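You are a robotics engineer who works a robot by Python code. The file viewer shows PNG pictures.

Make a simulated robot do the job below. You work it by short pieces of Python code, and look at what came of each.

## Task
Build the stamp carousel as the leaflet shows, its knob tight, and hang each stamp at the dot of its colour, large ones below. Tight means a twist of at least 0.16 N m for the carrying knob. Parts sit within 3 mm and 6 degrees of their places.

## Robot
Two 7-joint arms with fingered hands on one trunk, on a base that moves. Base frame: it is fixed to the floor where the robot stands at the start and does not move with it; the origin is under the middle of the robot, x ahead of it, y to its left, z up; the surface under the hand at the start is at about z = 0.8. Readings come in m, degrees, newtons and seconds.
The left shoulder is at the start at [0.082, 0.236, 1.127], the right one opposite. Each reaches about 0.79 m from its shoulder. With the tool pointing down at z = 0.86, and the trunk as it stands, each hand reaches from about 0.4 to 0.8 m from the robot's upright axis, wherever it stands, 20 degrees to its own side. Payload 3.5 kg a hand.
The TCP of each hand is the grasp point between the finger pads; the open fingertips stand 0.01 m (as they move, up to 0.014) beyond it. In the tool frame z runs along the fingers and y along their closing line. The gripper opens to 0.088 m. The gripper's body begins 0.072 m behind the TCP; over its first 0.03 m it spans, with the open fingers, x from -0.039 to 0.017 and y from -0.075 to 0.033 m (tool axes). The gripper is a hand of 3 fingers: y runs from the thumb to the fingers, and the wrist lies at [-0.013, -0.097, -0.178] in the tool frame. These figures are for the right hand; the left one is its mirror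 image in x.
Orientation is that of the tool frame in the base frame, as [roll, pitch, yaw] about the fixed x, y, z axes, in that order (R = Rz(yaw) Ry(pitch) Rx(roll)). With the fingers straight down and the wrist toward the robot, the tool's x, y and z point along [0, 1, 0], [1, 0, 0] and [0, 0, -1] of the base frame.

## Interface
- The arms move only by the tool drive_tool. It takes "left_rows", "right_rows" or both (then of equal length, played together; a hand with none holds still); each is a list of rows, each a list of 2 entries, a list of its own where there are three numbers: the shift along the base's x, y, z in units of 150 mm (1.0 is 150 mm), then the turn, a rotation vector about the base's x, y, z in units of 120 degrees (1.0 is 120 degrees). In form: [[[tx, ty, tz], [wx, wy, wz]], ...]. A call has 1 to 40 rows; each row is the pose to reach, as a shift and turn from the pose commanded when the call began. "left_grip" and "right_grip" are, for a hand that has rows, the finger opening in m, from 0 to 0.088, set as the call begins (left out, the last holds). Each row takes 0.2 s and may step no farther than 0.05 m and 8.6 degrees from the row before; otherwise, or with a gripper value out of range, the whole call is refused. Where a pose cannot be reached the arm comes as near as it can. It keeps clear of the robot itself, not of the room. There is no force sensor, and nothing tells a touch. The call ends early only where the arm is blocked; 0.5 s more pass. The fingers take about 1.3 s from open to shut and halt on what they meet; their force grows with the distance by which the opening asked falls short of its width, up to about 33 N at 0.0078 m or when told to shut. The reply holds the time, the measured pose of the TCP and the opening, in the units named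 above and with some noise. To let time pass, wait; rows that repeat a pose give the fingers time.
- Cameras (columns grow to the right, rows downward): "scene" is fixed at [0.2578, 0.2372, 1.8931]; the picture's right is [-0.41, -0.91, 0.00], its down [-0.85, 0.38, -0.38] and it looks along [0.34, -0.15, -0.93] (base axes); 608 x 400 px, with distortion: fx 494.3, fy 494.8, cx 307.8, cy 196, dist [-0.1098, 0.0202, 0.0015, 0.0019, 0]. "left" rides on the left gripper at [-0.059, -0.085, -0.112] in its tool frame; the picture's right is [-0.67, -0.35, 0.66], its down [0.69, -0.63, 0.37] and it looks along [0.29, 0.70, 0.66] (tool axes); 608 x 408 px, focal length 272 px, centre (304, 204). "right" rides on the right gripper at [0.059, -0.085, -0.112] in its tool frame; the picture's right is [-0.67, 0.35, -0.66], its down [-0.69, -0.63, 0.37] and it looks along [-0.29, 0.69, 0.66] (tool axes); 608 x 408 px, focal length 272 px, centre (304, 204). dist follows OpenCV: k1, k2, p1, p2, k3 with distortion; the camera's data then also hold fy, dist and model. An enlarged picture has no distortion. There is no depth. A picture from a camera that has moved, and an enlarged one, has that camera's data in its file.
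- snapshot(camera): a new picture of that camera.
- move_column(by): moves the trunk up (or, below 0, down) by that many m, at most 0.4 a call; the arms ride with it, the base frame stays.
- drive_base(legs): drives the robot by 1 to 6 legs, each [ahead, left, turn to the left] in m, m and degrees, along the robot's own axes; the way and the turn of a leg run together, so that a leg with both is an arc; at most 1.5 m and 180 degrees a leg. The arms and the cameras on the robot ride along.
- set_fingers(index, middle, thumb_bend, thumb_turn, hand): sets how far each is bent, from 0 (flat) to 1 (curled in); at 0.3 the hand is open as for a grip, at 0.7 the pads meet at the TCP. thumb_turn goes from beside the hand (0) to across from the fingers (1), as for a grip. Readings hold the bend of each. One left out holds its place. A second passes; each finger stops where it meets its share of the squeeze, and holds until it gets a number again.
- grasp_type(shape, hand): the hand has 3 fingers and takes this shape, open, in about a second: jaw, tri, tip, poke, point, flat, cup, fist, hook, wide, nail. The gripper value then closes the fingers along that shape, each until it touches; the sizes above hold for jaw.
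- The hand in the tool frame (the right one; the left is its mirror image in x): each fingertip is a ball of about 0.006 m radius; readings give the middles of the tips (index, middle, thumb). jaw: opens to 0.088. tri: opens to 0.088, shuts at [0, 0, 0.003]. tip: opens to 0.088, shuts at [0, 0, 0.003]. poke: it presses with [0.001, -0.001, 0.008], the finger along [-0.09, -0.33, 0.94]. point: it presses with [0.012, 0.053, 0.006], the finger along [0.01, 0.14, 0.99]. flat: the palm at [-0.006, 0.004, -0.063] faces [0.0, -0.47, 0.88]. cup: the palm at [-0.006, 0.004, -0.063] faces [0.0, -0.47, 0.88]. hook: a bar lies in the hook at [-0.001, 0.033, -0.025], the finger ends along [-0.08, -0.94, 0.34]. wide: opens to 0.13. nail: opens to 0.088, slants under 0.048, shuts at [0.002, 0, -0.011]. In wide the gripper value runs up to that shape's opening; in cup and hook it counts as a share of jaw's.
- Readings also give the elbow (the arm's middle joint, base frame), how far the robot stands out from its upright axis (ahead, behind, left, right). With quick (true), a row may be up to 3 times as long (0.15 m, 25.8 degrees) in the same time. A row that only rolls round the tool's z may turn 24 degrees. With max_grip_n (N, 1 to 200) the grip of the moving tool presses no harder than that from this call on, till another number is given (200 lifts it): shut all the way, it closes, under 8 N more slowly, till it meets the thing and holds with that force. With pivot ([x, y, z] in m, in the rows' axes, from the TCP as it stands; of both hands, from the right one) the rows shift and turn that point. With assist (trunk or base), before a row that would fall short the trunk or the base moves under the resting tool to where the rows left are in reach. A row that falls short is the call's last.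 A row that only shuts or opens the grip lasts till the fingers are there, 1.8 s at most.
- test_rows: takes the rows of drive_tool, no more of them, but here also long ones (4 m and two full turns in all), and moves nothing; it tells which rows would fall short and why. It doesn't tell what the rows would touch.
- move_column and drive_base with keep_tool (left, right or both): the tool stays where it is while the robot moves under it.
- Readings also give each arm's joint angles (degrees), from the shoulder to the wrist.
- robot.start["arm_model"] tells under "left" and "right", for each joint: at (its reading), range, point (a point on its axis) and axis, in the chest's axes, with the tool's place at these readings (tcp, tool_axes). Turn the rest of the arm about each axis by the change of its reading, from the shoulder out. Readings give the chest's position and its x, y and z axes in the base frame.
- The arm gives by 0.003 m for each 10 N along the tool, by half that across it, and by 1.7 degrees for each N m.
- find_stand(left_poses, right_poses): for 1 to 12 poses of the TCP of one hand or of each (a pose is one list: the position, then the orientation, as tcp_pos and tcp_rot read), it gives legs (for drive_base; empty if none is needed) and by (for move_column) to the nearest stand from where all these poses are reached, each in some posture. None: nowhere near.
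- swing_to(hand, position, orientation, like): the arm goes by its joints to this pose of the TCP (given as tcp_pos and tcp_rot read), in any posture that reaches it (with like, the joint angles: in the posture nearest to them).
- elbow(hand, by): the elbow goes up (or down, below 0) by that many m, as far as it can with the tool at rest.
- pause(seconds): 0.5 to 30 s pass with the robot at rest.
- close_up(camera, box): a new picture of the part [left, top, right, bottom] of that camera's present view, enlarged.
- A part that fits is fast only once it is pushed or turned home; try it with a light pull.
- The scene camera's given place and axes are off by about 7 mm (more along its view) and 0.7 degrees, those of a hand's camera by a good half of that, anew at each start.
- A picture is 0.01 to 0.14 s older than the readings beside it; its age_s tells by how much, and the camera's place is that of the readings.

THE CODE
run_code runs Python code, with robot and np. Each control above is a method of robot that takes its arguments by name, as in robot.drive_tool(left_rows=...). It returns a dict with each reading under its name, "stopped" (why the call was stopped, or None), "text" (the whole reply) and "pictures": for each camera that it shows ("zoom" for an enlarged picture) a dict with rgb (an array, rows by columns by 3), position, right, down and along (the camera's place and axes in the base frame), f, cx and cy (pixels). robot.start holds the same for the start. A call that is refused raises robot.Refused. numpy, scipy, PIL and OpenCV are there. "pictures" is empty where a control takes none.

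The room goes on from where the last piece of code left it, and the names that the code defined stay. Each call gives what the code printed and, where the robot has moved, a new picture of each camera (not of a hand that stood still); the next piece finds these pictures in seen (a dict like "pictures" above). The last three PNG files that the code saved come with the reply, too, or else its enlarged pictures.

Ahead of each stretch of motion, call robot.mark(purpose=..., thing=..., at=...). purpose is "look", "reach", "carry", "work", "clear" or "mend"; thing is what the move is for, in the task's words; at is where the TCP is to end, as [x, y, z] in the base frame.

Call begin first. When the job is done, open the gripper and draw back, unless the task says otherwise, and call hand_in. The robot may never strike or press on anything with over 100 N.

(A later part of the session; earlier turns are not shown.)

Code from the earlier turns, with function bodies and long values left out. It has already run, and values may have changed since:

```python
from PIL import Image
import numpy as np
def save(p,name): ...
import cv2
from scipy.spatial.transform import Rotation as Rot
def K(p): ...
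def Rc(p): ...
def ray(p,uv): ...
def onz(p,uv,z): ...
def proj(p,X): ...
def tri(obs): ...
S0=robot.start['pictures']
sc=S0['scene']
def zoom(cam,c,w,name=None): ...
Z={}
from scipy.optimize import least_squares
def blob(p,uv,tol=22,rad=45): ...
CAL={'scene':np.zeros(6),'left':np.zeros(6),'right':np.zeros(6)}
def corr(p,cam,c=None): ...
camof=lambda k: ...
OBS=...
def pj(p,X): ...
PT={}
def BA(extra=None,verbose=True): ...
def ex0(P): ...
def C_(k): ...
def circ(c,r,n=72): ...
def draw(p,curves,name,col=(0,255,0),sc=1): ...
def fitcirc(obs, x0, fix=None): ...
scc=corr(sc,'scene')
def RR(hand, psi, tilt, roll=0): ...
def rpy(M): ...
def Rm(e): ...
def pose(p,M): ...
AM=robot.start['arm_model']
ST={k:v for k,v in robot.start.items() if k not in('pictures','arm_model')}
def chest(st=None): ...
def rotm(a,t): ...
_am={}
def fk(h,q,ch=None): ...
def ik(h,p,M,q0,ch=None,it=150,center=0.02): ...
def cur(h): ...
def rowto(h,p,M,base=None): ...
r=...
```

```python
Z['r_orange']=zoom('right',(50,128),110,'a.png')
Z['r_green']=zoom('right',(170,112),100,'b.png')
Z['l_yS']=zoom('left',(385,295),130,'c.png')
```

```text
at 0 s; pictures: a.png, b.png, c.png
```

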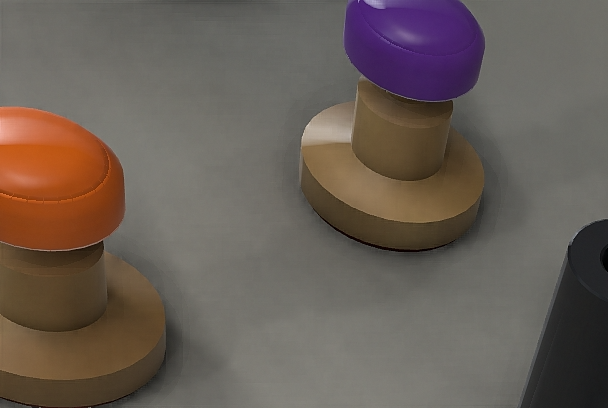

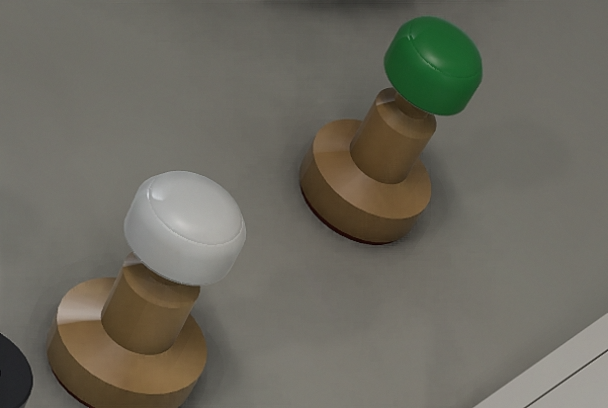

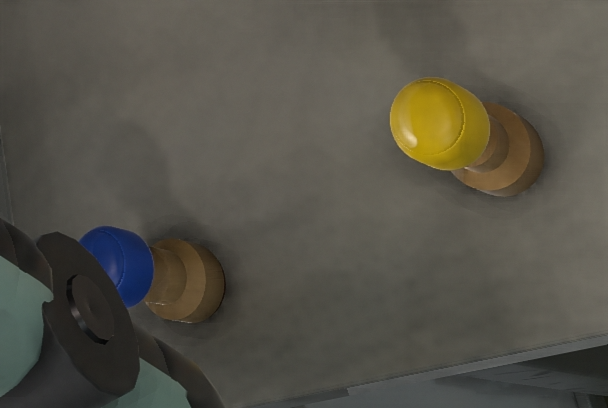

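```python
TZ=0.809
p=C_('r_green')
g,_=fitcirc([(p,[(302,190),(340,230),(380,244),(410,233)])],[.77,.1,TZ,.018],fix=[2]); print('foot bottom',g,_)
print('foot top',fitcirc([(p,[(314,140),(345,195),(395,218),(431,190),(345,120)])],[g[0],g[1],TZ+.01,.018],fix=[]))
p=C_('r_orange')
print('purple foot top',fitcirc([(p,[(302,145),(330,192),(400,222),(460,215),(484,180),(330,107),(465,140)])],[.6,.158,TZ+.011,.018],fix=[2]))
print('purple foot bot',fitcirc([(p,[(303,197),(340,235),(400,251),(450,244),(474,220)])],[.6,.158,TZ,.018],fix=[2]))
Z['l_gw']=zoom('left',(450,110),110,'a.png')
Z['l_po']=zoom('left',(495,188),130,'b.png')
Z['l_red']=zoom('left',(335,226),100,'c.png')
```

```text
foot bottom [0.7673 0.1047 0.809  0.0181] [ 0.08 -0.24  0.27 -0.11]
foot top (array([ 0.3735, -0.0292,  1.2451,  0.    ]), array([ 0., -0.,  0., -0., -0.]))
purple foot top (array([0.6011, 0.1609, 0.82  , 0.0177]), array([-0.05, -0.19,  0.05,  0.18, -0.04,  0.21, -0.16]))
purple foot bot (array([0.5993, 0.1598, 0.809 , 0.0176]), array([-0.14,  0.32, -0.24,  0.01,  0.06]))
at 0 s; pictures: a.png, b.png, c.png
```

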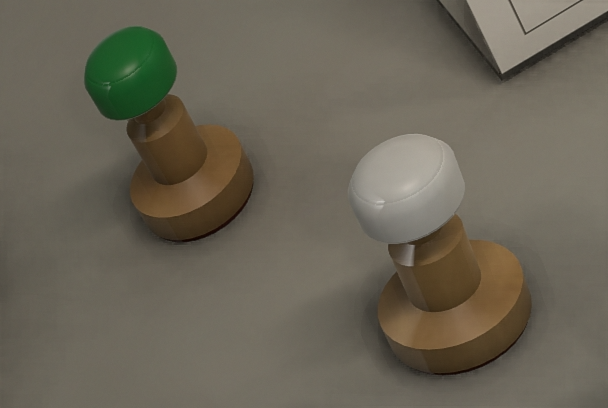

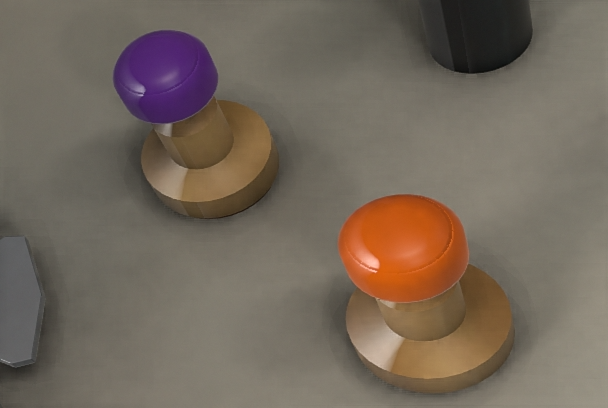

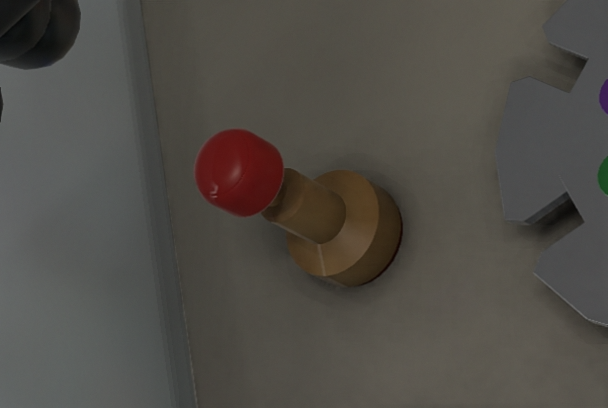

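```python
L,Rr=C_('l_gw'),C_('r_green')
def ring(name,l,r,x0,fix=None):
    x,e=fitcirc([(L,l),(Rr,r)],x0,fix); print(name,x,'h=%.4f'%(x[2]-TZ),e); return x
ring('w foot top',[(378,315),(400,344),(440,349),(500,322),(524,275),(490,241)],[(57,315),(75,285),(100,353),(150,379),(195,374),(207,352)],[.66,.107,.82,.018])
ring('w foot bot',[(400,362),(440,374),(490,360),(525,320)],[(50,365),(80,400)],[.66,.107,.81,.018])
ring('w body bot',[(405,300),(430,311),(465,300),(481,280)],[(102,322),(120,344),(150,354),(172,346)],[.66,.107,.825,.009])
ring('w body top',[(389,255),(410,267),(440,260),(463,232)],[(123,270),(140,297),(170,308),(198,295)],[.66,.107,.845,.009])
ring('w head bot',[(362,230),(390,244),(430,234),(463,198)],[(126,238),(150,270),(190,286),(225,277)],[.66,.107,.86,.012])
ring('w head top',[(350,190),(380,204),(420,192),(446,157)],[(148,190),(170,228),(210,245),(243,228)],[.66,.107,.872,.012])
ring('g head bot',[(100,112),(125,120),(160,101),(176,72)],[(386,66),(415,102),(450,115),(470,105)],[.767,.105,.86,.012])
ring('g body top',[(128,132),(145,141),(170,131),(184,108)],[(375,102),(390,128),(415,139),(435,128)],[.767,.105,.845,.009])
```

```text
w foot top [0.6609 0.099  0.8269 0.0173] h=0.0179 [-0.77  0.71  1.72  2.24  1.63 -0.14  0.34 -1.19 -4.08 -1.55  0.67  0.42]
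w foot bot [0.6614 0.0986 0.8095 0.0171] h=0.0005 [ 0.13 -0.29 -0.23 -0.28  0.21  0.45]
w body bot [0.6612 0.0982 0.8299 0.0094] h=0.0209 [ 0.25 -0.23 -0.07  0.03 -0.1   0.2   0.22 -0.28]
w body top [0.661  0.0982 0.8509 0.0088] h=0.0419 [ 0.11 -0.09 -0.04  0.   -0.06  0.15 -0.01 -0.06]
w head bot [0.6613 0.0981 0.8662 0.0121] h=0.0572 [ 0.05 -0.07 -0.16 -0.11  0.09  0.17  0.08 -0.04]
w head top [0.6609 0.0982 0.8823 0.0108] h=0.0733 [ 0.22 -0.13  0.23  0.2  -0.18 -0.24  0.08 -0.19]
g head bot [0.766  0.1041 0.8673 0.0124] h=0.0583 [-0.37  0.47  0.4   0.02 -0.06 -0.67 -0.05  0.26]
g body top [0.7644 0.104  0.852  0.0087] h=0.0430 [ 0.15 -0.32 -0.23 -0.24  0.18  0.38  0.14 -0.06]
at 0 s; pictures: none, as the robot has not moved
```

```python
def rect(p,c,z,half,N=600,ang=0):
    # top view: image up = direction ang (deg) in base, centre c
    a=np.radians(ang); up=np.array([np.cos(a),np.sin(a)]); rt=np.array([np.sin(a),-np.cos(a)])
    s=(np.arange(N)+.5-N/2)*2*half/N
    U,V=np.meshgrid(s,s)
    XY=np.array(c[:2])+U[...,None]*rt-V[...,None]*up
    X=np.concatenate([XY,np.full((N,N,1),z)],2).reshape(-1,3)
    cc=(X-p['position'])@Rc(p).T
    if p.get('dist') is not None: uv=proj(p,X)
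    else: uv=np.c_[p['f']*cc[:,0]/cc[:,2]+p['cx'],p.get('fy',p['f'])*cc[:,1]/cc[:,2]+p['cy']]
    uv=(uv-0.5).reshape(N,N,2).astype(np.float32)
    return cv2.remap(p['rgb'],uv[...,0],uv[...,1],cv2.INTER_CUBIC)
def grid(im,half,step=0.01,gain=1.0):
    im=np.clip(im.astype(float)*gain,0,255).astype(np.uint8); o=im.copy(); N=im.shape[0]
    for k in range(-int(half/step),int(half/step)+1):
        t=int(round(N/2+k*step*N/2/half-.5))
        col=(255,255,0) if k==0 else (0,255,255)
        cv2.line(o,(t,0),(t,N),col,1); cv2.line(o,(0,t),(N,t),col,1)
    return cv2.addWeighted(im,.75,o,.25,0)
BIG=np.array([0.8533,0.2341,0.8301]); SM=np.array([0.6311,0.2722,0.8301])
Image.fromarray(grid(rect(C_('s_big'),BIG,.8301,.1,800,-3.4),.1,gain=1.8)).save('a.png')
Image.fromarray(grid(rect(C_('l_small'),SM,.8301,.07,840,22.4),.07,gain=1.5)).save('b.png')
Image.fromarray(grid(rect(C_('l_big'),BIG,.8301,.1,800,-3.4),.1,gain=1.8)).save('c.png')
```

```text
at 0 s; pictures: a.png, b.png, c.png
```

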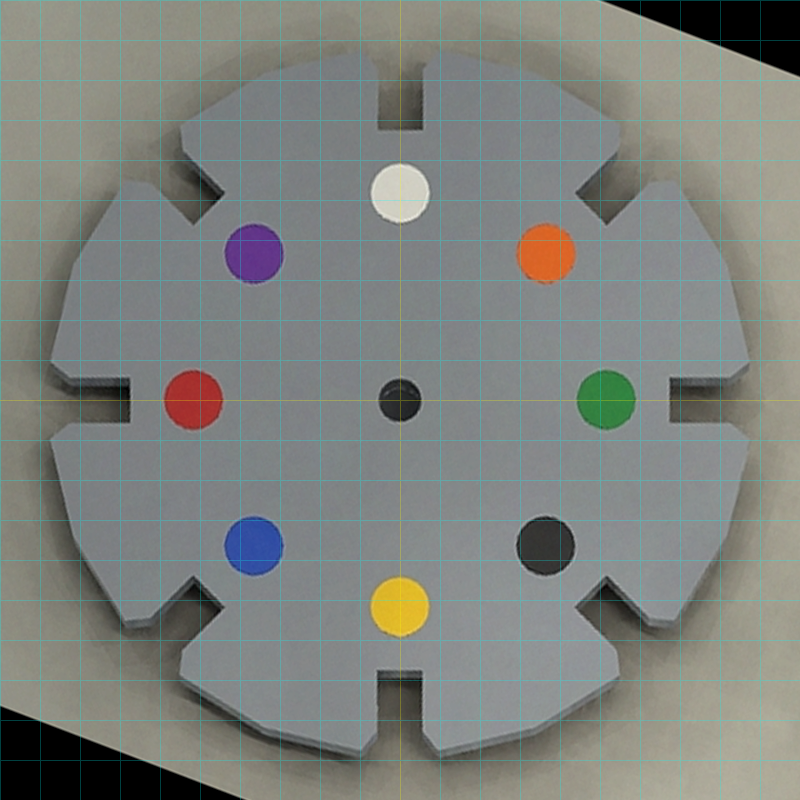

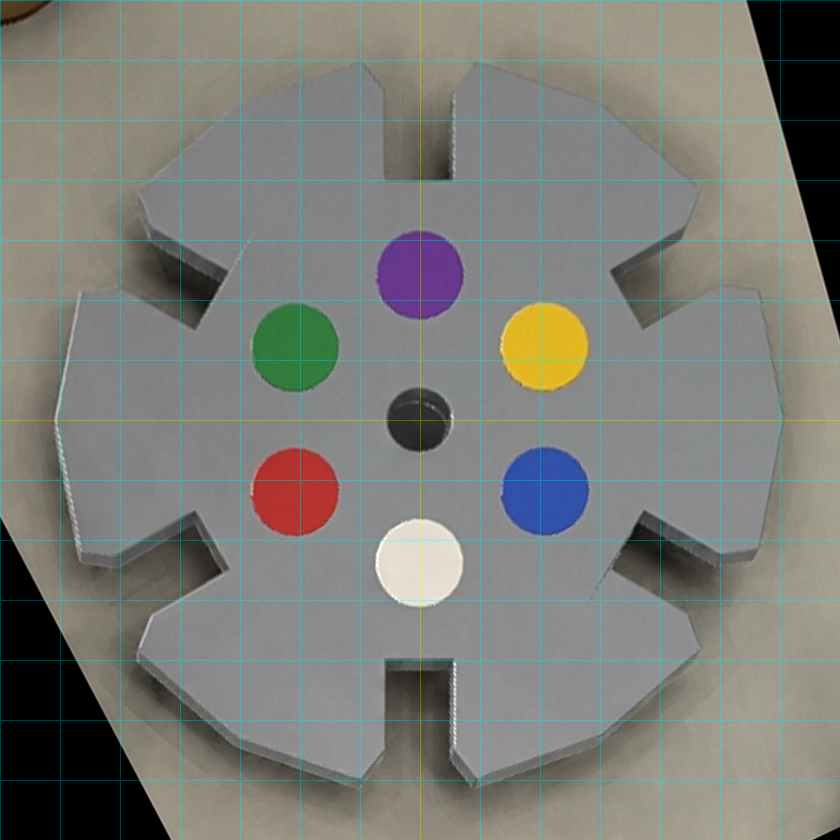

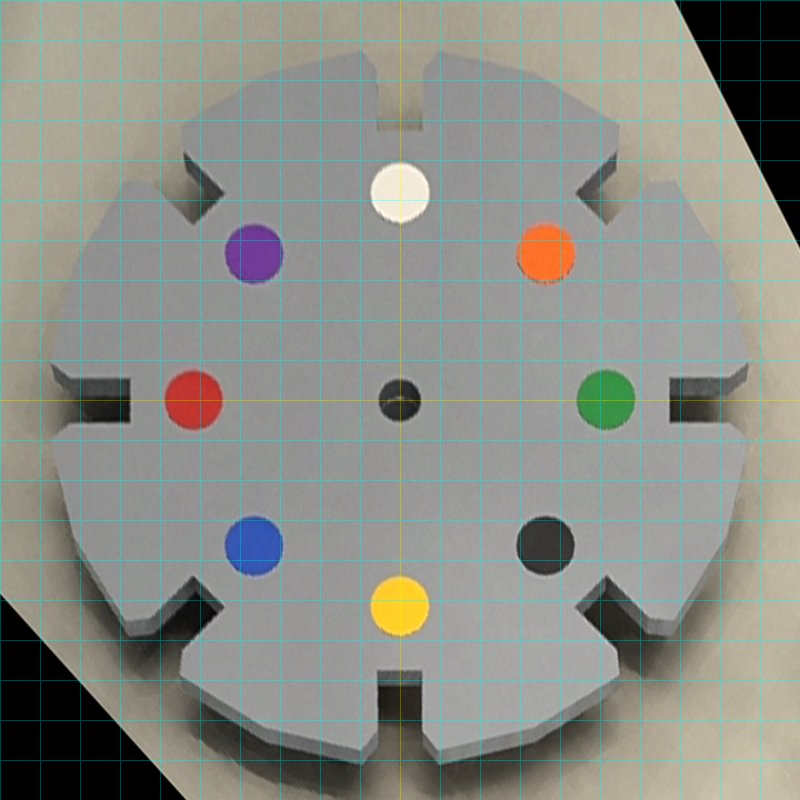

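```python
LOG=[]
def upd(r):
    global ST
    for k,v in r.items():
        if k not in('pictures','text','stopped'): ST[k]=v
    LOG.append({k:v for k,v in r.items() if k!='pictures'})
    if r.get('stopped'): print('STOPPED:',r['stopped'])
    return r
robot.mark(purpose='reach',thing='short sleeve',at=[0.93,-0.002,0.855])
r=upd(robot.drive_base(legs=[[0.05,0.0,-20]])); print(r['text'])
```

```text
t: 1.6
left_tcp_pos: [0.5956, 0.1137, 1.1254]
left_tcp_rot: [-180.0, 0.2, 69.7]
left_opening: 0.0878
left_shape: jaw
left_bend: [0.3, 0.3, 0.3, 0.97]
left_fingertips: [[-0.0043, 0.0487, 0.0015], [0.0089, 0.05, 0.0027], [0.0001, -0.0496, 0.0002]]
left_joint angles: [74.4, 92.2, -30.7, 119.0, 118.8, -104.6, 81.5]
left_elbow: [0.4024, 0.4055, 1.1938]
right_tcp_pos: [0.4446, -0.2502, 1.1346]
right_tcp_rot: [-179.9, 0.2, 69.7]
right_opening: 0.0874
right_shape: jaw
right_bend: [0.3, 0.3, 0.3, 0.97]
right_fingertips: [[0.0045, 0.0493, 0.0022], [-0.0089, 0.0497, 0.0032], [0.0006, -0.0504, 0.0008]]
right_joint angles: [123.0, 63.9, -75.3, 119.4, -126.8, 105.4, -129.6]
right_elbow: [0.1953, -0.4737, 1.2901]
trunk travel left (down, up): [-0.2, 0.254]
robot x, y, heading: [0.0484, -0.0082, -20.5]
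stands out: [0.534, 0.253, 0.577, 0.443]
chest position: [0.0723, -0.0156, 1.1207]
chest axes: [[0.9233, -0.3429, -0.1732], [0.3479, 0.9375, -0.0013], [0.1628, -0.0591, 0.9849]]
at 2 s; pictures: scene, right, left
```

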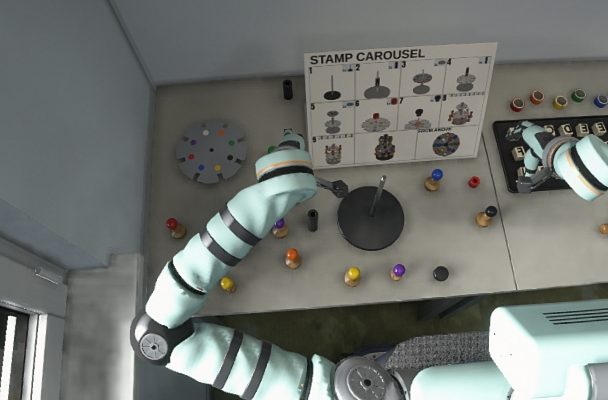

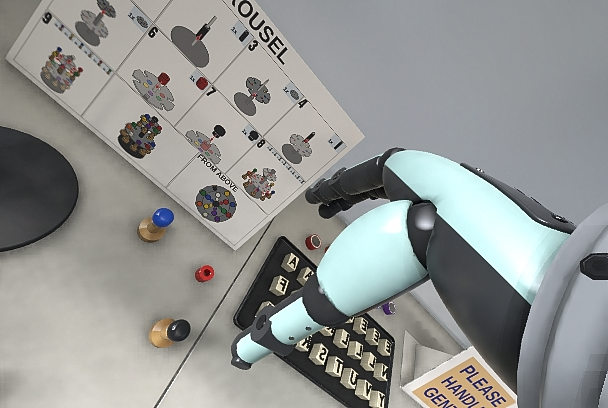

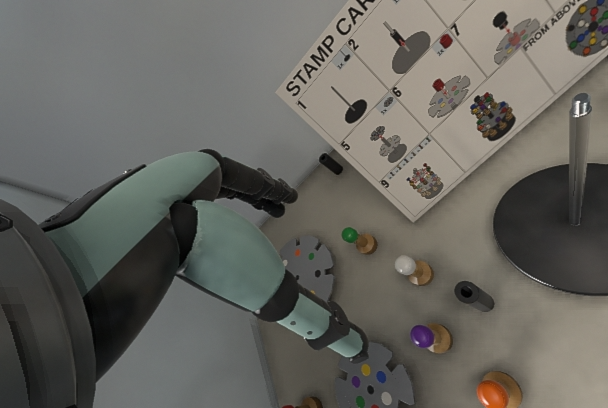

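```python
zoom('right',(400,330),260,'a.png')
zoom('left',(425,180),100,'b.png')
zoom('right',(215,190),130,'c.png')
```

```text
at 2 s; pictures: a.png, b.png, c.png
```

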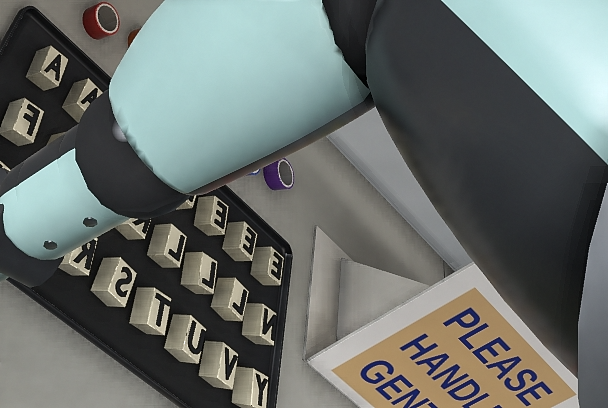

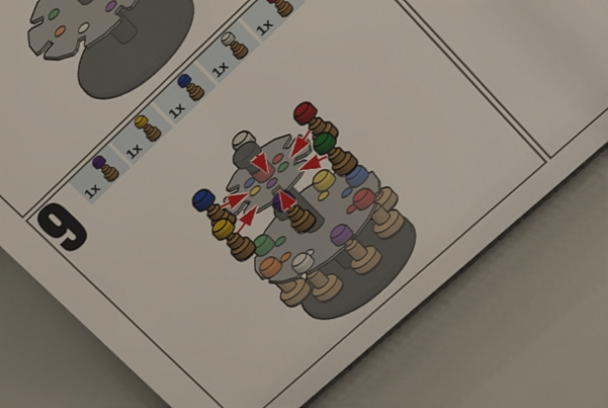

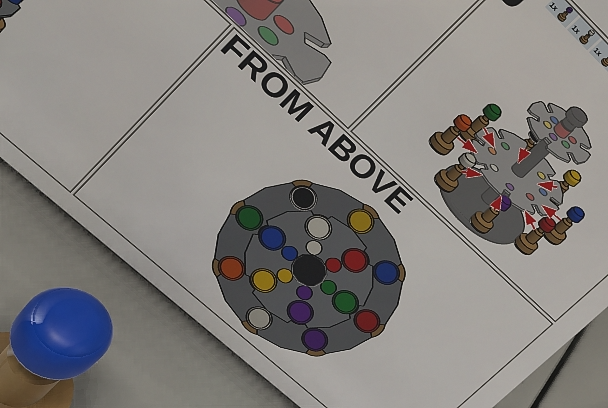

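```python
zoom('scene',(520,200),200,'a.png')
Z['l_leaf']=zoom('left',(360,150),220,'b.png')
zoom('scene',(100,300),260,'c.png')
S1=r['pictures']
print({k:(v['position'],v['age_s']) for k,v in S1.items()})
```

```text
{}
at 2 s; pictures: a.png, b.png, c.png
```

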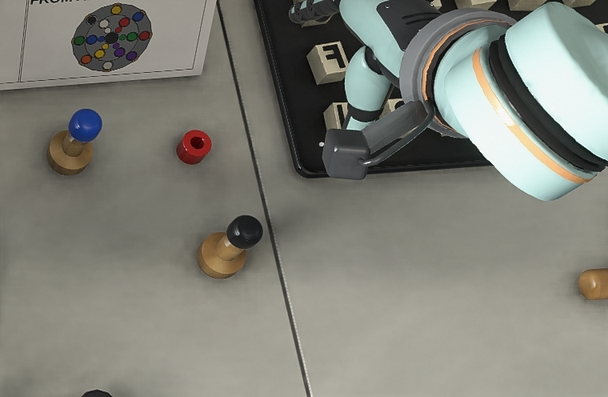

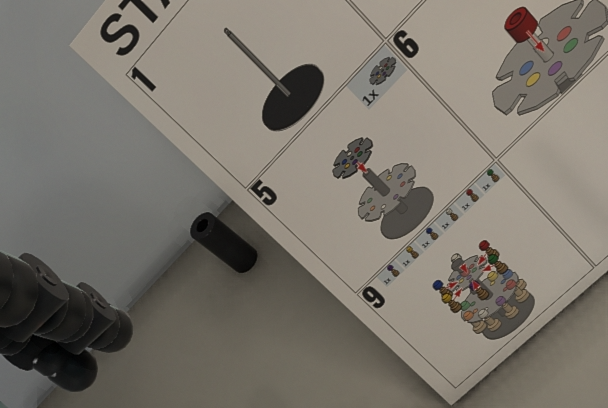

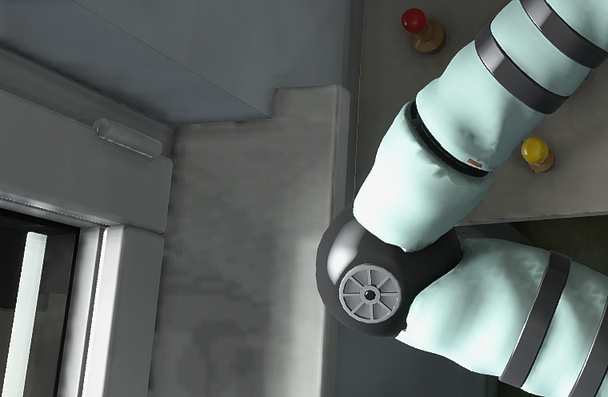

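```python
Z['l1_post']=zoom('left',(560,160),230,'a.png')
Z['l1_small']=zoom('left',(385,365),130,'b.png')
Z['l1_top']=zoom('left',(558,115),100,'c.png')
for k in ('l1_post','l1_top'):
    print(k,proj(C_(k),[PT['posttop'],PT['postbot']]))
print(proj(C_('l1_small'),[PT['small_'+c] for c in('yellow','blue','white','green','purple')]))
print(proj(C_('l_leaf'),[PT['sl2top']]))
```

```text
l1_post [[543.8189  45.7796]
 [525.0271 374.0711]]
l1_top [[460.6178 113.618 ]
 [417.4387 867.9531]]
[[214.0319 241.5945]
 [285.6137 276.9013]
 [310.8841 377.7439]
 [186.9319 394.4264]
 [166.7663 298.6756]]
[[201.1266 227.9065]]
at 2 s; pictures: a.png, b.png, c.png
```

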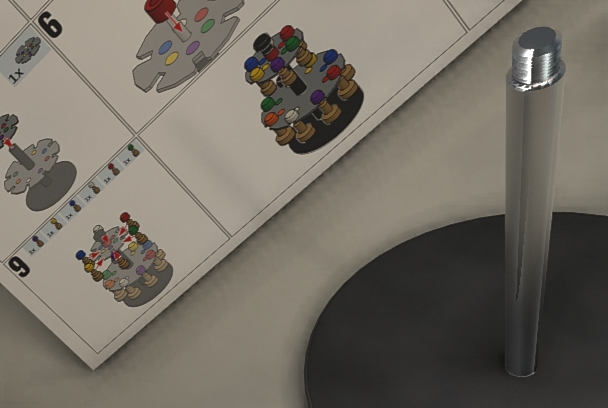

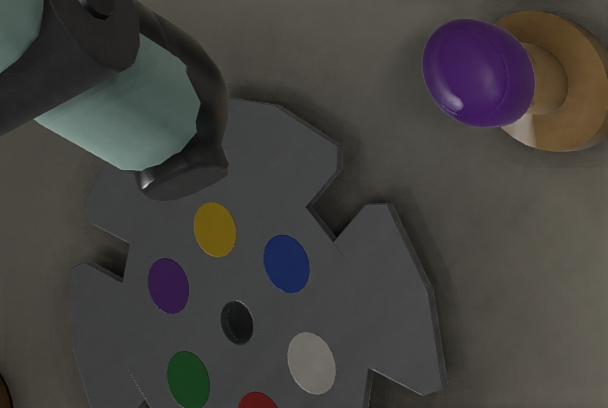

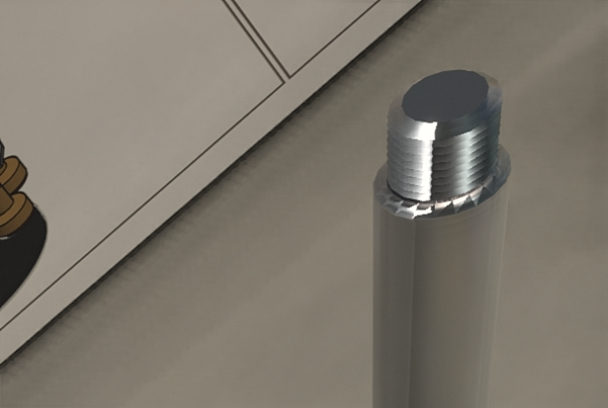

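```python
for c,uv in dict(yellow=(215,229),blue=(287,263),white=(311,363),purple=(168,285)).items():
    q,n=blob(Z['l1_small'],uv,tol=14); OBS.append(('l1_small','small_'+c,q+.5,0.8)); print(c,q,n)
OBS+=[('l1_top','posttop',(445.5,96),3),('l1_post','postbot',(520.5,369),2),('l_leaf','sl2top',(204,222),1.5)]
for i in range(4):
    p=robot.snapshot(camera='left')['pictures']['left']; print(p['position'],p['along'],p['right'])
Z['s1_leafL']=zoom('scene',(345,110),190,'a.png')
Z['r1_leafL']=zoom('right',(110,80),230,'b.png')
Z['r1_leafR']=zoom('right',(260,190),230,'c.png')
```

```text
yellow [214.5985 228.9395] 1619
blue [285.9359 263.4873] 1933
white [311.0817 362.8769] 2202
purple [167.8636 285.4608] 1708
[0.4971 0.0878 1.236 ] [ 0.7496  0.0235 -0.6615] [-0.561  -0.5075 -0.654 ]
[0.4971 0.0878 1.236 ] [ 0.7496  0.0235 -0.6615] [-0.561  -0.5075 -0.654 ]
[0.4971 0.0878 1.236 ] [ 0.7496  0.0235 -0.6615] [-0.561  -0.5075 -0.654 ]
[0.4971 0.0878 1.236 ] [ 0.7496  0.0235 -0.6615] [-0.561  -0.5075 -0.654 ]
at 2 s; pictures: a.png, b.png, c.png
```

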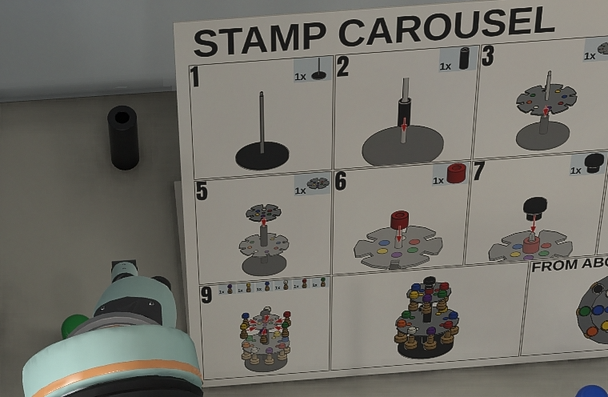

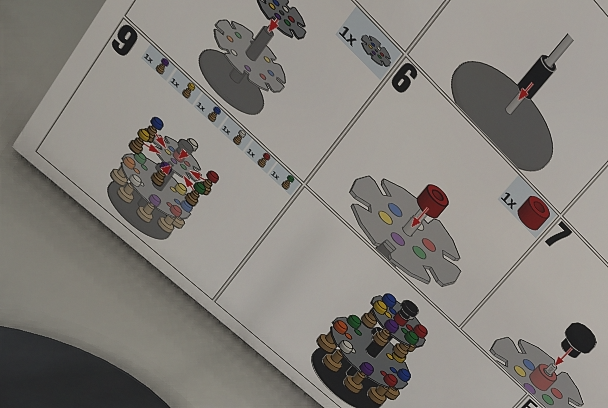

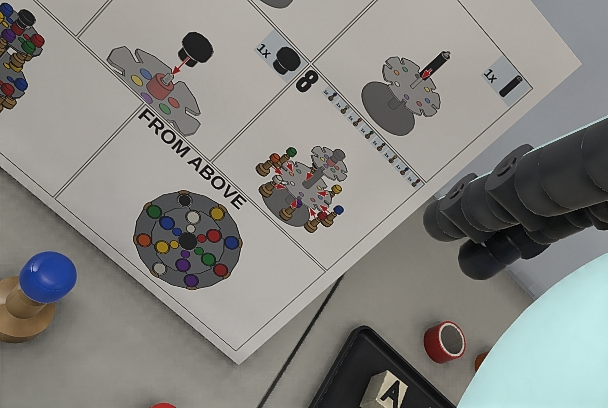

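```python
Z['s1_leafR']=zoom('scene',(440,105),190)
Z['s0_full']=sc; Z['l0_full']=S0['left']; Z['r0_full']=S0['right']
TL=tri([(C_('s1_leafL'),(174,22)),(C_('l_leaf'),(69,45))])[0]
BL=tri([(C_('r1_leafL'),(13,148)),(C_('l_leaf'),(452,404))])[0]
BR=tri([(C_('r1_leafR'),(239,365)),(C_('s0_full'),(478.5,157))])[0]
TR=tri([(C_('r1_leafR'),(581,64)),(C_('s0_full'),(497.5,43))])[0]
print(TL,BL,BR,TR)
ex=(BR-BL+TR-TL); ex[2]=0; ex/=np.linalg.norm(ex); ey=(TL-BL+TR-BR); ey-=ex*(ex@ey); ey/=np.linalg.norm(ey)
LF=dict(o=BL.copy(),ex=ex,ey=ey); print(LF,np.linalg.norm(BR-BL),np.linalg.norm(TL-BL))
def pjv(p,X):
    if p.get('dist') is not None: return proj(p,X)
    cc=(X-p['position'])@Rc(p).T
    return np.c_[p['f']*cc[:,0]/cc[:,2]+p['cx'],p.get('fy',p['f'])*cc[:,1]/cc[:,2]+p['cy']]
def patch(p,c,ex,ey,half,res=0.0005):
    n=int(round(half/res)); s=np.arange(-n,n+1)*res; U,V=np.meshgrid(s,s)
    X=(c+U[...,None]*ex-V[...,None]*ey).reshape(-1,3)
    if ((X-p['position'])@Rc(p)[2]).min()<0.02: return None
    uv=(pjv(p,X)-.5).reshape(2*n+1,2*n+1,2).astype(np.float32)
    H,W=p['rgb'].shape[:2]
    if uv.min()<0 or uv[...,0].max()>W-1 or uv[...,1].max()>H-1: return None
    g=cv2.cvtColor(p['rgb'],cv2.COLOR_RGB2GRAY).astype(np.float32)
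    return cv2.GaussianBlur(cv2.remap(g,uv[...,0],uv[...,1],cv2.INTER_CUBIC),(0,0),1.2)
LM={}
for i,a in enumerate(np.arange(0.05,0.40,0.05)):
    for j,b in enumerate(np.arange(0.045,0.28,0.05)):
        c=LF['o']+a*ex+b*ey
        for k in('s1_leafL','s1_leafR'):
            t=patch(C_(k),c,ex,ey,0.016)
            if t is not None and t.std()>10 and not(a<0.06 and b<0.06 and False):
                LM['lf%d%d'%(i,j)]=(c,t,k,pjv(C_(k),c[None])[0]); break
print(len(LM))
def matchleaf(k,thr=0.85,search=0.007):
    p=C_(k); out=[]
    for n,(c0,t,k0,uv0) in LM.items():
        c=PT.get(n,c0)
        w=patch(p,c,ex,ey,0.016+search)
        if w is None: continue
        m=cv2.matchTemplate(w,t,cv2.TM_CCOEFF_NORMED); _,mx,_,(x,y)=cv2.minMaxLoc(m)
        if mx<thr or min(x,y)==0 or max(x,y)==m.shape[0]-1: continue
        dxx=m[y,x-1]-2*m[y,x]+m[y,x+1]; dyy=m[y-1,x]-2*m[y,x]+m[y+1,x]
        if max(dxx,dyy)>-0.004: continue
        fx=x+.5*(m[y,x-1]-m[y,x+1])/dxx; fy=y+.5*(m[y-1,x]-m[y+1,x])/dyy
        h=(m.shape[0]-1)/2
        X=c+(fx-h)*0.0005*ex-(fy-h)*0.0005*ey
        out.append((k,n,pjv(p,X[None])[0],mx))
    return out
new=[]
for k in('l_leaf','l1_post','r1_leafL','r1_leafR','l0_full','r0_full','l_base','r_post'):
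    o=matchleaf(k); print(k,len(o),[round(a[3],2) for a in o]); new+=o
for k,n,uv,mx in new: OBS.append((k,n,uv,0.5 if 'full' in k else 0.8))
for n in {o[1] for o in new}: OBS.append((LM[n][2],n,LM[n][3],0.5)); PT[n]=LM[n][0]
import time; t0=time.time(); s=BA(ex0); print(time.time()-t0)
for n in('posttop','postbot','sl1top','sl2top','big_white','small_white'): print(n,PT[n])
```

```text
[ 0.8522 -0.017   1.0685] [0.7149 0.0307 0.811 ] [ 0.5674 -0.3498  0.8325] [ 0.711  -0.403   1.0704]
{'o': array([0.7149, 0.0307, 0.811 ]), 'ex': array([-0.3524, -0.9358,  0.    ]), 'ey': array([ 0.4829, -0.1818,  0.8566])} 0.40861684893143985 0.29569915621337445
28
l_leaf 5 [0.99, 0.99, 1.0, 1.0, 0.99]
l1_post 4 [0.99, 0.99, 0.99, 0.99]
r1_leafL 8 [0.97, 0.99, 0.99, 1.0, 0.99, 1.0, 0.99, 0.96]
r1_leafR 7 [0.99, 1.0, 0.98, 1.0, 0.99, 0.99, 0.99]
l0_full 1 [0.96]
r0_full 17 [0.94, 0.97, 0.97, 0.99, 0.97, 0.95, 0.97, 0.98, 0.95, 0.99, 0.98, 0.95, 0.99, 0.9, 0.93, 0.98, 0.99]
l_base 0 []
r_post 0 []
cost 13.74861653703295
scene [  2.87     0.2831 -19.0309] [ 0.3349  0.4638 -0.1007]
left [ 2.3746 -0.9331 -1.7892] [ 0.3885 -0.1994  0.0594]
right [ 0.4978 -0.6718  3.5997] [ 0.038  -0.0215 -0.1104]
4.967911243438721
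posttop [ 0.5444 -0.0465  1.0463]
postbot [ 0.5446 -0.0462  0.8166]
sl1top [0.5809 0.0865 0.8901]
sl2top [ 0.94   -0.0045  0.858 ]
big_white [0.9137 0.2335 0.8215]
small_white [0.6121 0.2655 0.8224]
at 2 s; pictures: 069_zoom.png
```

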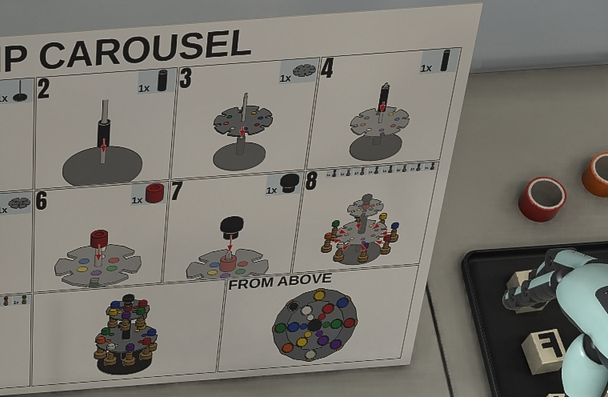

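```python
r=upd(robot.move_column(by=-0.12)); print(r['text'])
```

```text
t: 3.7
left_tcp_pos: [0.5941, 0.1139, 1.0054]
left_tcp_rot: [-179.9, 0.1, 69.9]
left_opening: 0.0878
left_shape: jaw
left_bend: [0.3, 0.3, 0.3, 0.97]
left_fingertips: [[-0.0043, 0.0487, 0.0015], [0.0089, 0.05, 0.0027], [0.0001, -0.0496, 0.0002]]
left_joint angles: [83.3, 108.4, -24.0, 126.0, 129.5, -101.3, 81.3]
left_elbow: [0.4054, 0.408, 1.0852]
right_tcp_pos: [0.4432, -0.25, 1.0169]
right_tcp_rot: [180.0, 0.1, 69.7]
right_opening: 0.0874
right_shape: jaw
right_bend: [0.3, 0.3, 0.3, 0.97]
right_fingertips: [[0.0045, 0.0493, 0.0022], [-0.0089, 0.0497, 0.0032], [0.0006, -0.0504, 0.0008]]
right_joint angles: [143.0, 69.0, -75.4, 126.3, -121.4, 111.4, -127.1]
right_elbow: [0.2243, -0.4869, 1.17]
trunk travel left (down, up): [-0.08, 0.374]
robot x, y, heading: [0.0484, -0.0081, -20.4]
stands out: [0.533, 0.253, 0.588, 0.448]
chest position: [0.1264, -0.0365, 0.9853]
chest axes: [[0.8737, -0.3237, -0.363], [0.3471, 0.9378, -0.0007], [0.3407, -0.1254, 0.9318]]
at 4 s; pictures: scene, right, left
```

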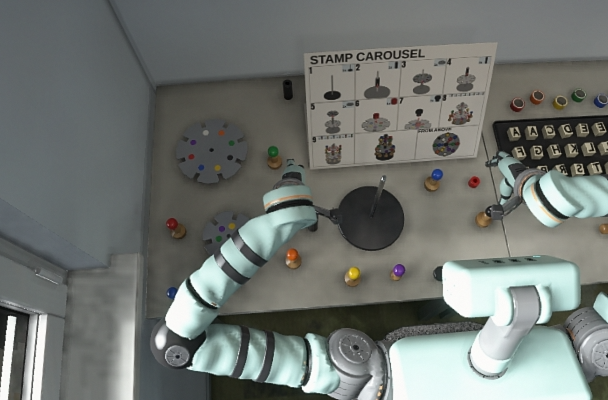

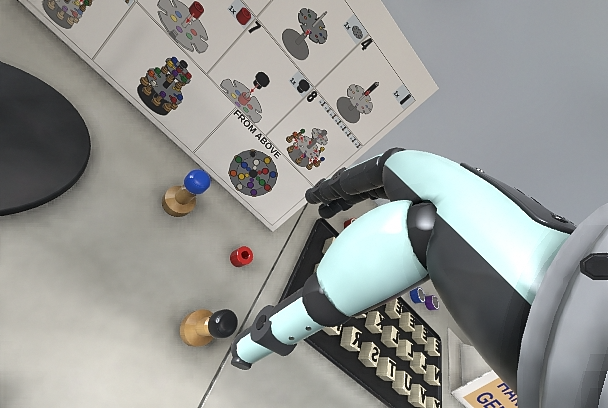

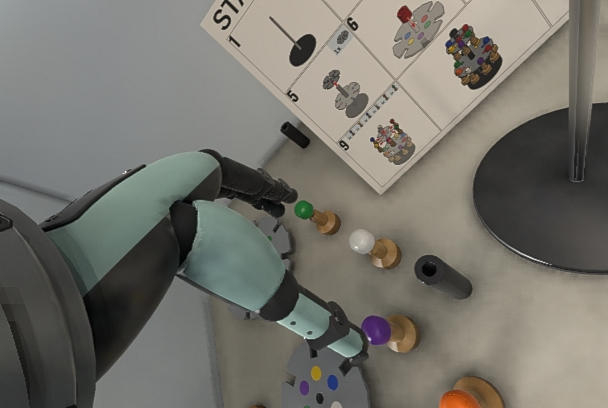

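```python
from scipy.sparse import lil_matrix
def BA(extra=None,verbose=True,pn=(0.0003,0.03)):
    names=sorted({o[1] for o in OBS}); ni={n:i for i,n in enumerate(names)}
    for n in names:
        if n not in PT: PT[n]=tri([(C_(o[0]),o[2]) for o in OBS if o[1]==n])[0]
    cams=['scene','left','right']
    # shots: pictures that share one pose reading
    shots=[];si=[];N=[];W=[]
    for k,n,uv,s in OBS:
        p=Z[k]; key=(camof(k),tuple(np.round(p['position'],5)),tuple(np.round(p['along'],5)))
        if key not in [a[0] for a in shots]: shots.append((key,np.array(p['position']),Rc(p)))
        si.append([a[0] for a in shots].index(key))
        v=Rc(p)@ray(p,uv)[1]; N.append(v[:2]/v[2]); W.append(p['f']/s)
    si=np.array(si);N=np.array(N);W=np.array(W);pi=np.array([ni[o[1]] for o in OBS])
    sc_=np.array([cams.index(a[0][0]) for a in shots]); P0=np.array([a[1] for a in shots]); R0=np.array([a[2] for a in shots]); ns=len(shots)
    x0=np.r_[np.concatenate([CAL[c] for c in cams]),np.zeros(6*ns),np.concatenate([PT[n] for n in names])]
    sig=np.r_[[.005,.005,.012],np.radians([.5]*3),[.003]*3,np.radians([.3]*3),[.003]*3,np.radians([.3]*3),np.tile(np.r_[[pn[0]]*3,np.radians([pn[1]]*3)],ns)]
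    def res(x):
        c=x[:18].reshape(3,6)[sc_]+x[18:18+6*ns].reshape(ns,6); P=x[18+6*ns:].reshape(-1,3)
        D=Rot.from_rotvec(c[:,3:]).as_matrix()
        q=np.einsum('nij,nj->ni',R0[si],P[pi]-P0[si])-c[si,:3]
        q=np.einsum('nij,nj->ni',D[si],q)
        r=((q[:,:2]/q[:,2:]-N)*W[:,None]).ravel()
        e=extra(dict(zip(names,P))) if extra else []
        return np.r_[r,x[:18+6*ns]/sig,e]
    s=least_squares(res,x0,x_scale=0.001,loss='soft_l1',f_scale=2,diff_step=None)
    for i,c in enumerate(cams): CAL[c]=s.x[6*i:6*i+6]
    PT.update(dict(zip(names,s.x[18+6*ns:].reshape(-1,3))))
    if verbose:
        sd=np.sqrt(np.diag(np.linalg.pinv(s.jac.T@s.jac)))
        print('cost',round(s.cost,1),'nobs',len(OBS))
        for i,k in enumerate(cams): print(k,CAL[k][:3]*1000,np.degrees(CAL[k][3:]),'sd',np.round(sd[6*i:6*i+3]*1000,1),np.round(np.degrees(sd[6*i+3:6*i+6]),2))
        r=res(s.x)[:2*len(OBS)].reshape(-1,2)
        for o,e in zip(OBS,r):
            if np.abs(e).max()>2.5: print('res',o[0],o[1],e)
        print('shot corr max mm',np.abs(s.x[18:18+6*ns].reshape(ns,6)[:,:3]).max()*1000)
    return s
def addleaf(k,s=0.8):
    o=matchleaf(k)
    for k_,n,uv,mx in o:
        OBS.append((k,n,uv,s))
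        if n not in PT: OBS.append((LM[n][2],n,LM[n][3],0.5)); PT[n]=LM[n][0]
    return len(o)
Z['l2_leaf']=zoom('left',(380,80),330); Z['r2_leaf']=zoom('right',(240,100),330)
print(addleaf('l2_leaf'),addleaf('r2_leaf'))
Z['l2_small']=zoom('left',(330,375),110,'a.png')
Z['l2_sl']=zoom('left',(500,230),200,'b.png')
Z['l2_sl2']=zoom('left',(300,150),100,'c.png')
print(proj(C_('l2_small'),[PT['small_'+c] for c in('yellow','blue','purple')]))
print(proj(C_('l2_sl'),[PT['sl1top'],PT['postbot']]),proj(C_('l2_sl2'),[PT['sl2top']]))
```

```text
8 16
[[222.8173 205.7699]
 [311.7778 257.7976]
 [156.8619 287.7262]]
[[ 81.9439 321.098 ]
 [529.2566  47.0026]] [[213.9303  62.5831]]
at 4 s; pictures: a.png, b.png, c.png
```

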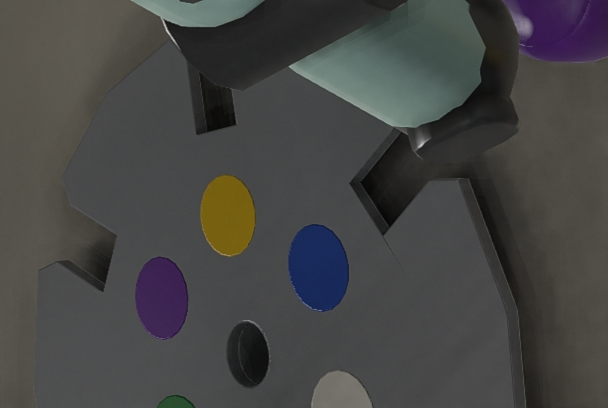

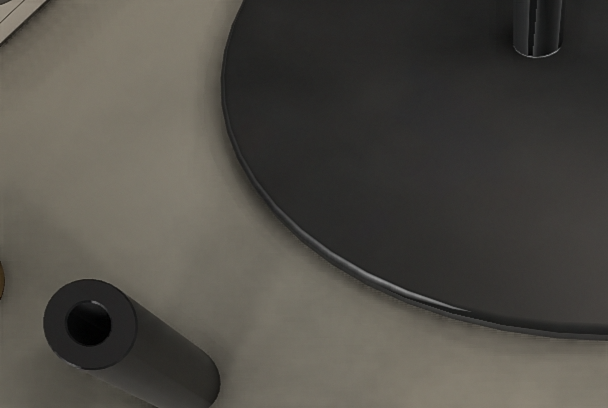

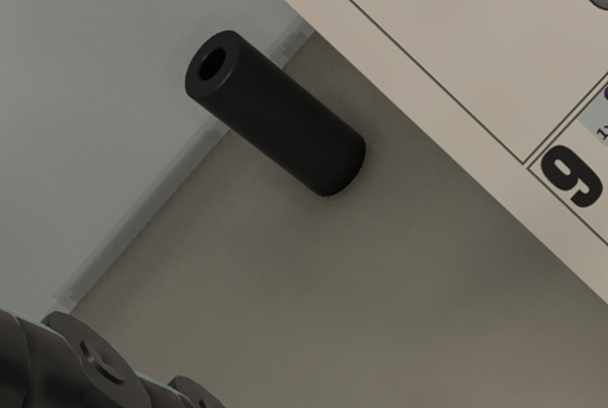

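```python
for c,uv in dict(yellow=(228,215),blue=(318,267),purple=(161,297)).items():
    q,n=blob(Z['l2_small'],uv,tol=14,rad=60); OBS.append(('l2_small','small_'+c,q+.5,0.8)); print(c,q,n)
OBS+=[('l2_sl','sl1top',(89.5,323.5),1.0),('l2_sl','postbot',(537,44),2.5),('l2_sl2','sl2top',(212.5,64),1.2)]
t0=time.time(); s=BA(ex0); print(time.time()-t0)
for n in('posttop','postbot','sl1top','sl2top','big_white','small_white'): print(n,PT[n])
print(fitcirc([(C_('l_sl1'),[(275,352),(320,369),(375,353),(400,320)]),(C_('r_sl1'),[(198,310),(225,343),(270,353),(312,332)]),(C_('s_sl1'),[(274,248),(303,269),(331,250)])],[.578,.087,.81,.012]))
print(fitcirc([(C_('l_sl2'),[(307,274),(320,278),(350,263),(371,235)]),(C_('s_sl2'),[(281,248),(307,266),(333,247)]),(C_('l2_sl2'),[(320,195),(345,189),(362,165),(365,145)])],[.93,0,.81,.012]))
```

```text
yellow [227.6923 214.7371] 3146
blue [317.926  267.3446] 3825
purple [160.8545 297.7841] 3168
cost 22.6 nobs 153
scene [  0.5064  -2.2208 -17.7915] [ 0.5437  0.3435 -0.0815] sd [2.3 2.7 3. ] [0.14 0.12 0.16]
left [ 1.1585  0.1462 -1.1888] [ 0.3956 -0.4344  0.0366] sd [1.9 1.7 2. ] [0.14 0.11 0.12]
right [ 0.0068 -1.2917  2.6558] [ 0.1264  0.0637 -0.0522] sd [1.7 1.5 1.8] [0.14 0.13 0.13]
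shot corr max mm 0.7888349483748643
0.39939022064208984
posttop [ 0.5435 -0.0455  1.0463]
postbot [ 0.5432 -0.0454  0.8173]
sl1top [0.5796 0.0873 0.89  ]
sl2top [ 0.9365 -0.0031  0.8587]
big_white [0.9108 0.2338 0.8215]
small_white [0.6105 0.266  0.8227]
(array([0.5794, 0.0874, 0.801 , 0.0117]), array([ 0.12,  0.06, -0.09,  0.08,  0.17,  0.14, -0.05, -0.02, -0.13, -0.27, -0.  ]))
(array([ 0.9359, -0.0028,  0.8   ,  0.0117]), array([-0.31, -0.33, -0.79,  0.48,  0.15, -0.31, -0.08,  0.28,  1.01,  0.19, -0.28]))
at 4 s; pictures: none, as the robot has not moved
```

```python
TZ=0.801
A0=np.radians(-20); UV=np.array([[np.cos(A0),np.sin(A0)],[-np.sin(A0),np.cos(A0)]])
tuv=lambda p:np.r_[UV@np.array(p)[:2],np.array(p)[2:]]
fuv=lambda u,v,z:np.r_[UV.T@np.array([u,v]),z]
scc=C_('s0_full')
for n,uv in dict(c1=(157,87),c2=(146,319),c3=(516,290),back=(300,77),back2=(250,81)).items(): print(n,tuv(onz(scc,uv,TZ)))
heads=dict(greenL=(273,151),whiteL=(293,188.5),purpleL=(279.5,222),orangeL=(292.5,254.5),redL=(171.5,223.5),yellowL=(353.5,272.5),blueL=(437,174),blackL=(491,211),blueS=(172,293),yellowS=(227,284.5),purpleS=(399,270))
OB={}
for n,uv in heads.items():
    h=0.066 if n[-1]=='L' else 0.056
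    OB[n]=onz(scc,uv,TZ+h); OB[n][2]=TZ; print(n,OB[n],tuv(OB[n]))
OB['collar']=onz(scc,(475,181.5),TZ+.012); OB['knob']=onz(scc,(441,273.5),TZ+.025); print(OB['collar'],OB['knob'])
TL=tri([(C_('s1_leafL'),(174,22)),(C_('l_leaf'),(69,45))])[0]
BL=tri([(C_('r1_leafL'),(13,148)),(C_('l_leaf'),(452,404))])[0]
TR=tri([(C_('r1_leafR'),(581,64)),(C_('s1_leafR'),(482,3))])[0]
BR=tri([(C_('r1_leafR'),(239,365)),(C_('s1_leafR'),(410,366))])[0]
print([tuv(a) for a in(TL,BL,BR,TR)])
print('prop',tuv(onz(C_('l_sl2'),(475,201),TZ)),tuv(onz(C_('s_sl2'),(400,287),TZ)))
BIG=np.mean([v for n,v in PT.items() if n.startswith('big_')],0); SM=np.mean([v for n,v in PT.items() if n.startswith('small_')],0); print(BIG,SM)
```

```text
c1 [0.94   0.6704 0.801 ]
c2 [0.3259 0.6695 0.801 ]
c3 [ 0.3294 -0.171   0.801 ]
back [0.9385 0.2829 0.801 ]
back2 [0.9365 0.4176 0.801 ]
greenL [0.7701 0.1045 0.801 ] [0.6879 0.3616 0.801 ]
whiteL [0.6629 0.0995 0.801 ] [0.5889 0.3202 0.801 ]
purpleL [0.6014 0.159  0.801 ] [0.5107 0.3551 0.801 ]
orangeL [0.5213 0.1622 0.801 ] [0.4344 0.3307 0.801 ]
redL [0.6975 0.3825 0.801 ] [0.5246 0.598  0.801 ]
yellowL [0.4313 0.0588 0.801 ] [0.3852 0.2028 0.801 ]
blueL [ 0.5594 -0.2198  0.801 ] [ 0.6008 -0.0152  0.801 ]
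blackL [ 0.4287 -0.2877  0.801 ] [ 0.5012 -0.1237  0.801 ]
blueS [0.5512 0.4335 0.801 ] [0.3697 0.5959 0.801 ]
yellowS [0.5204 0.3172 0.801 ] [0.3806 0.476  0.801 ]
purpleS [ 0.3972 -0.0355  0.801 ] [0.3853 0.1025 0.801 ]
[ 0.5195 -0.3193  0.813 ] [ 0.3551 -0.1258  0.826 ]
[array([0.8127, 0.2774, 1.0636]), array([0.6624, 0.276 , 0.8041]), array([ 0.6628, -0.1416,  0.8087]), array([ 0.8162, -0.141 ,  1.0634])]
prop [0.8543 0.2772 0.801 ] [0.8545 0.2778 0.801 ]
[0.8586 0.2369 0.8215] [0.6329 0.2752 0.8227]
at 4 s; pictures: none, as the robot has not moved
```

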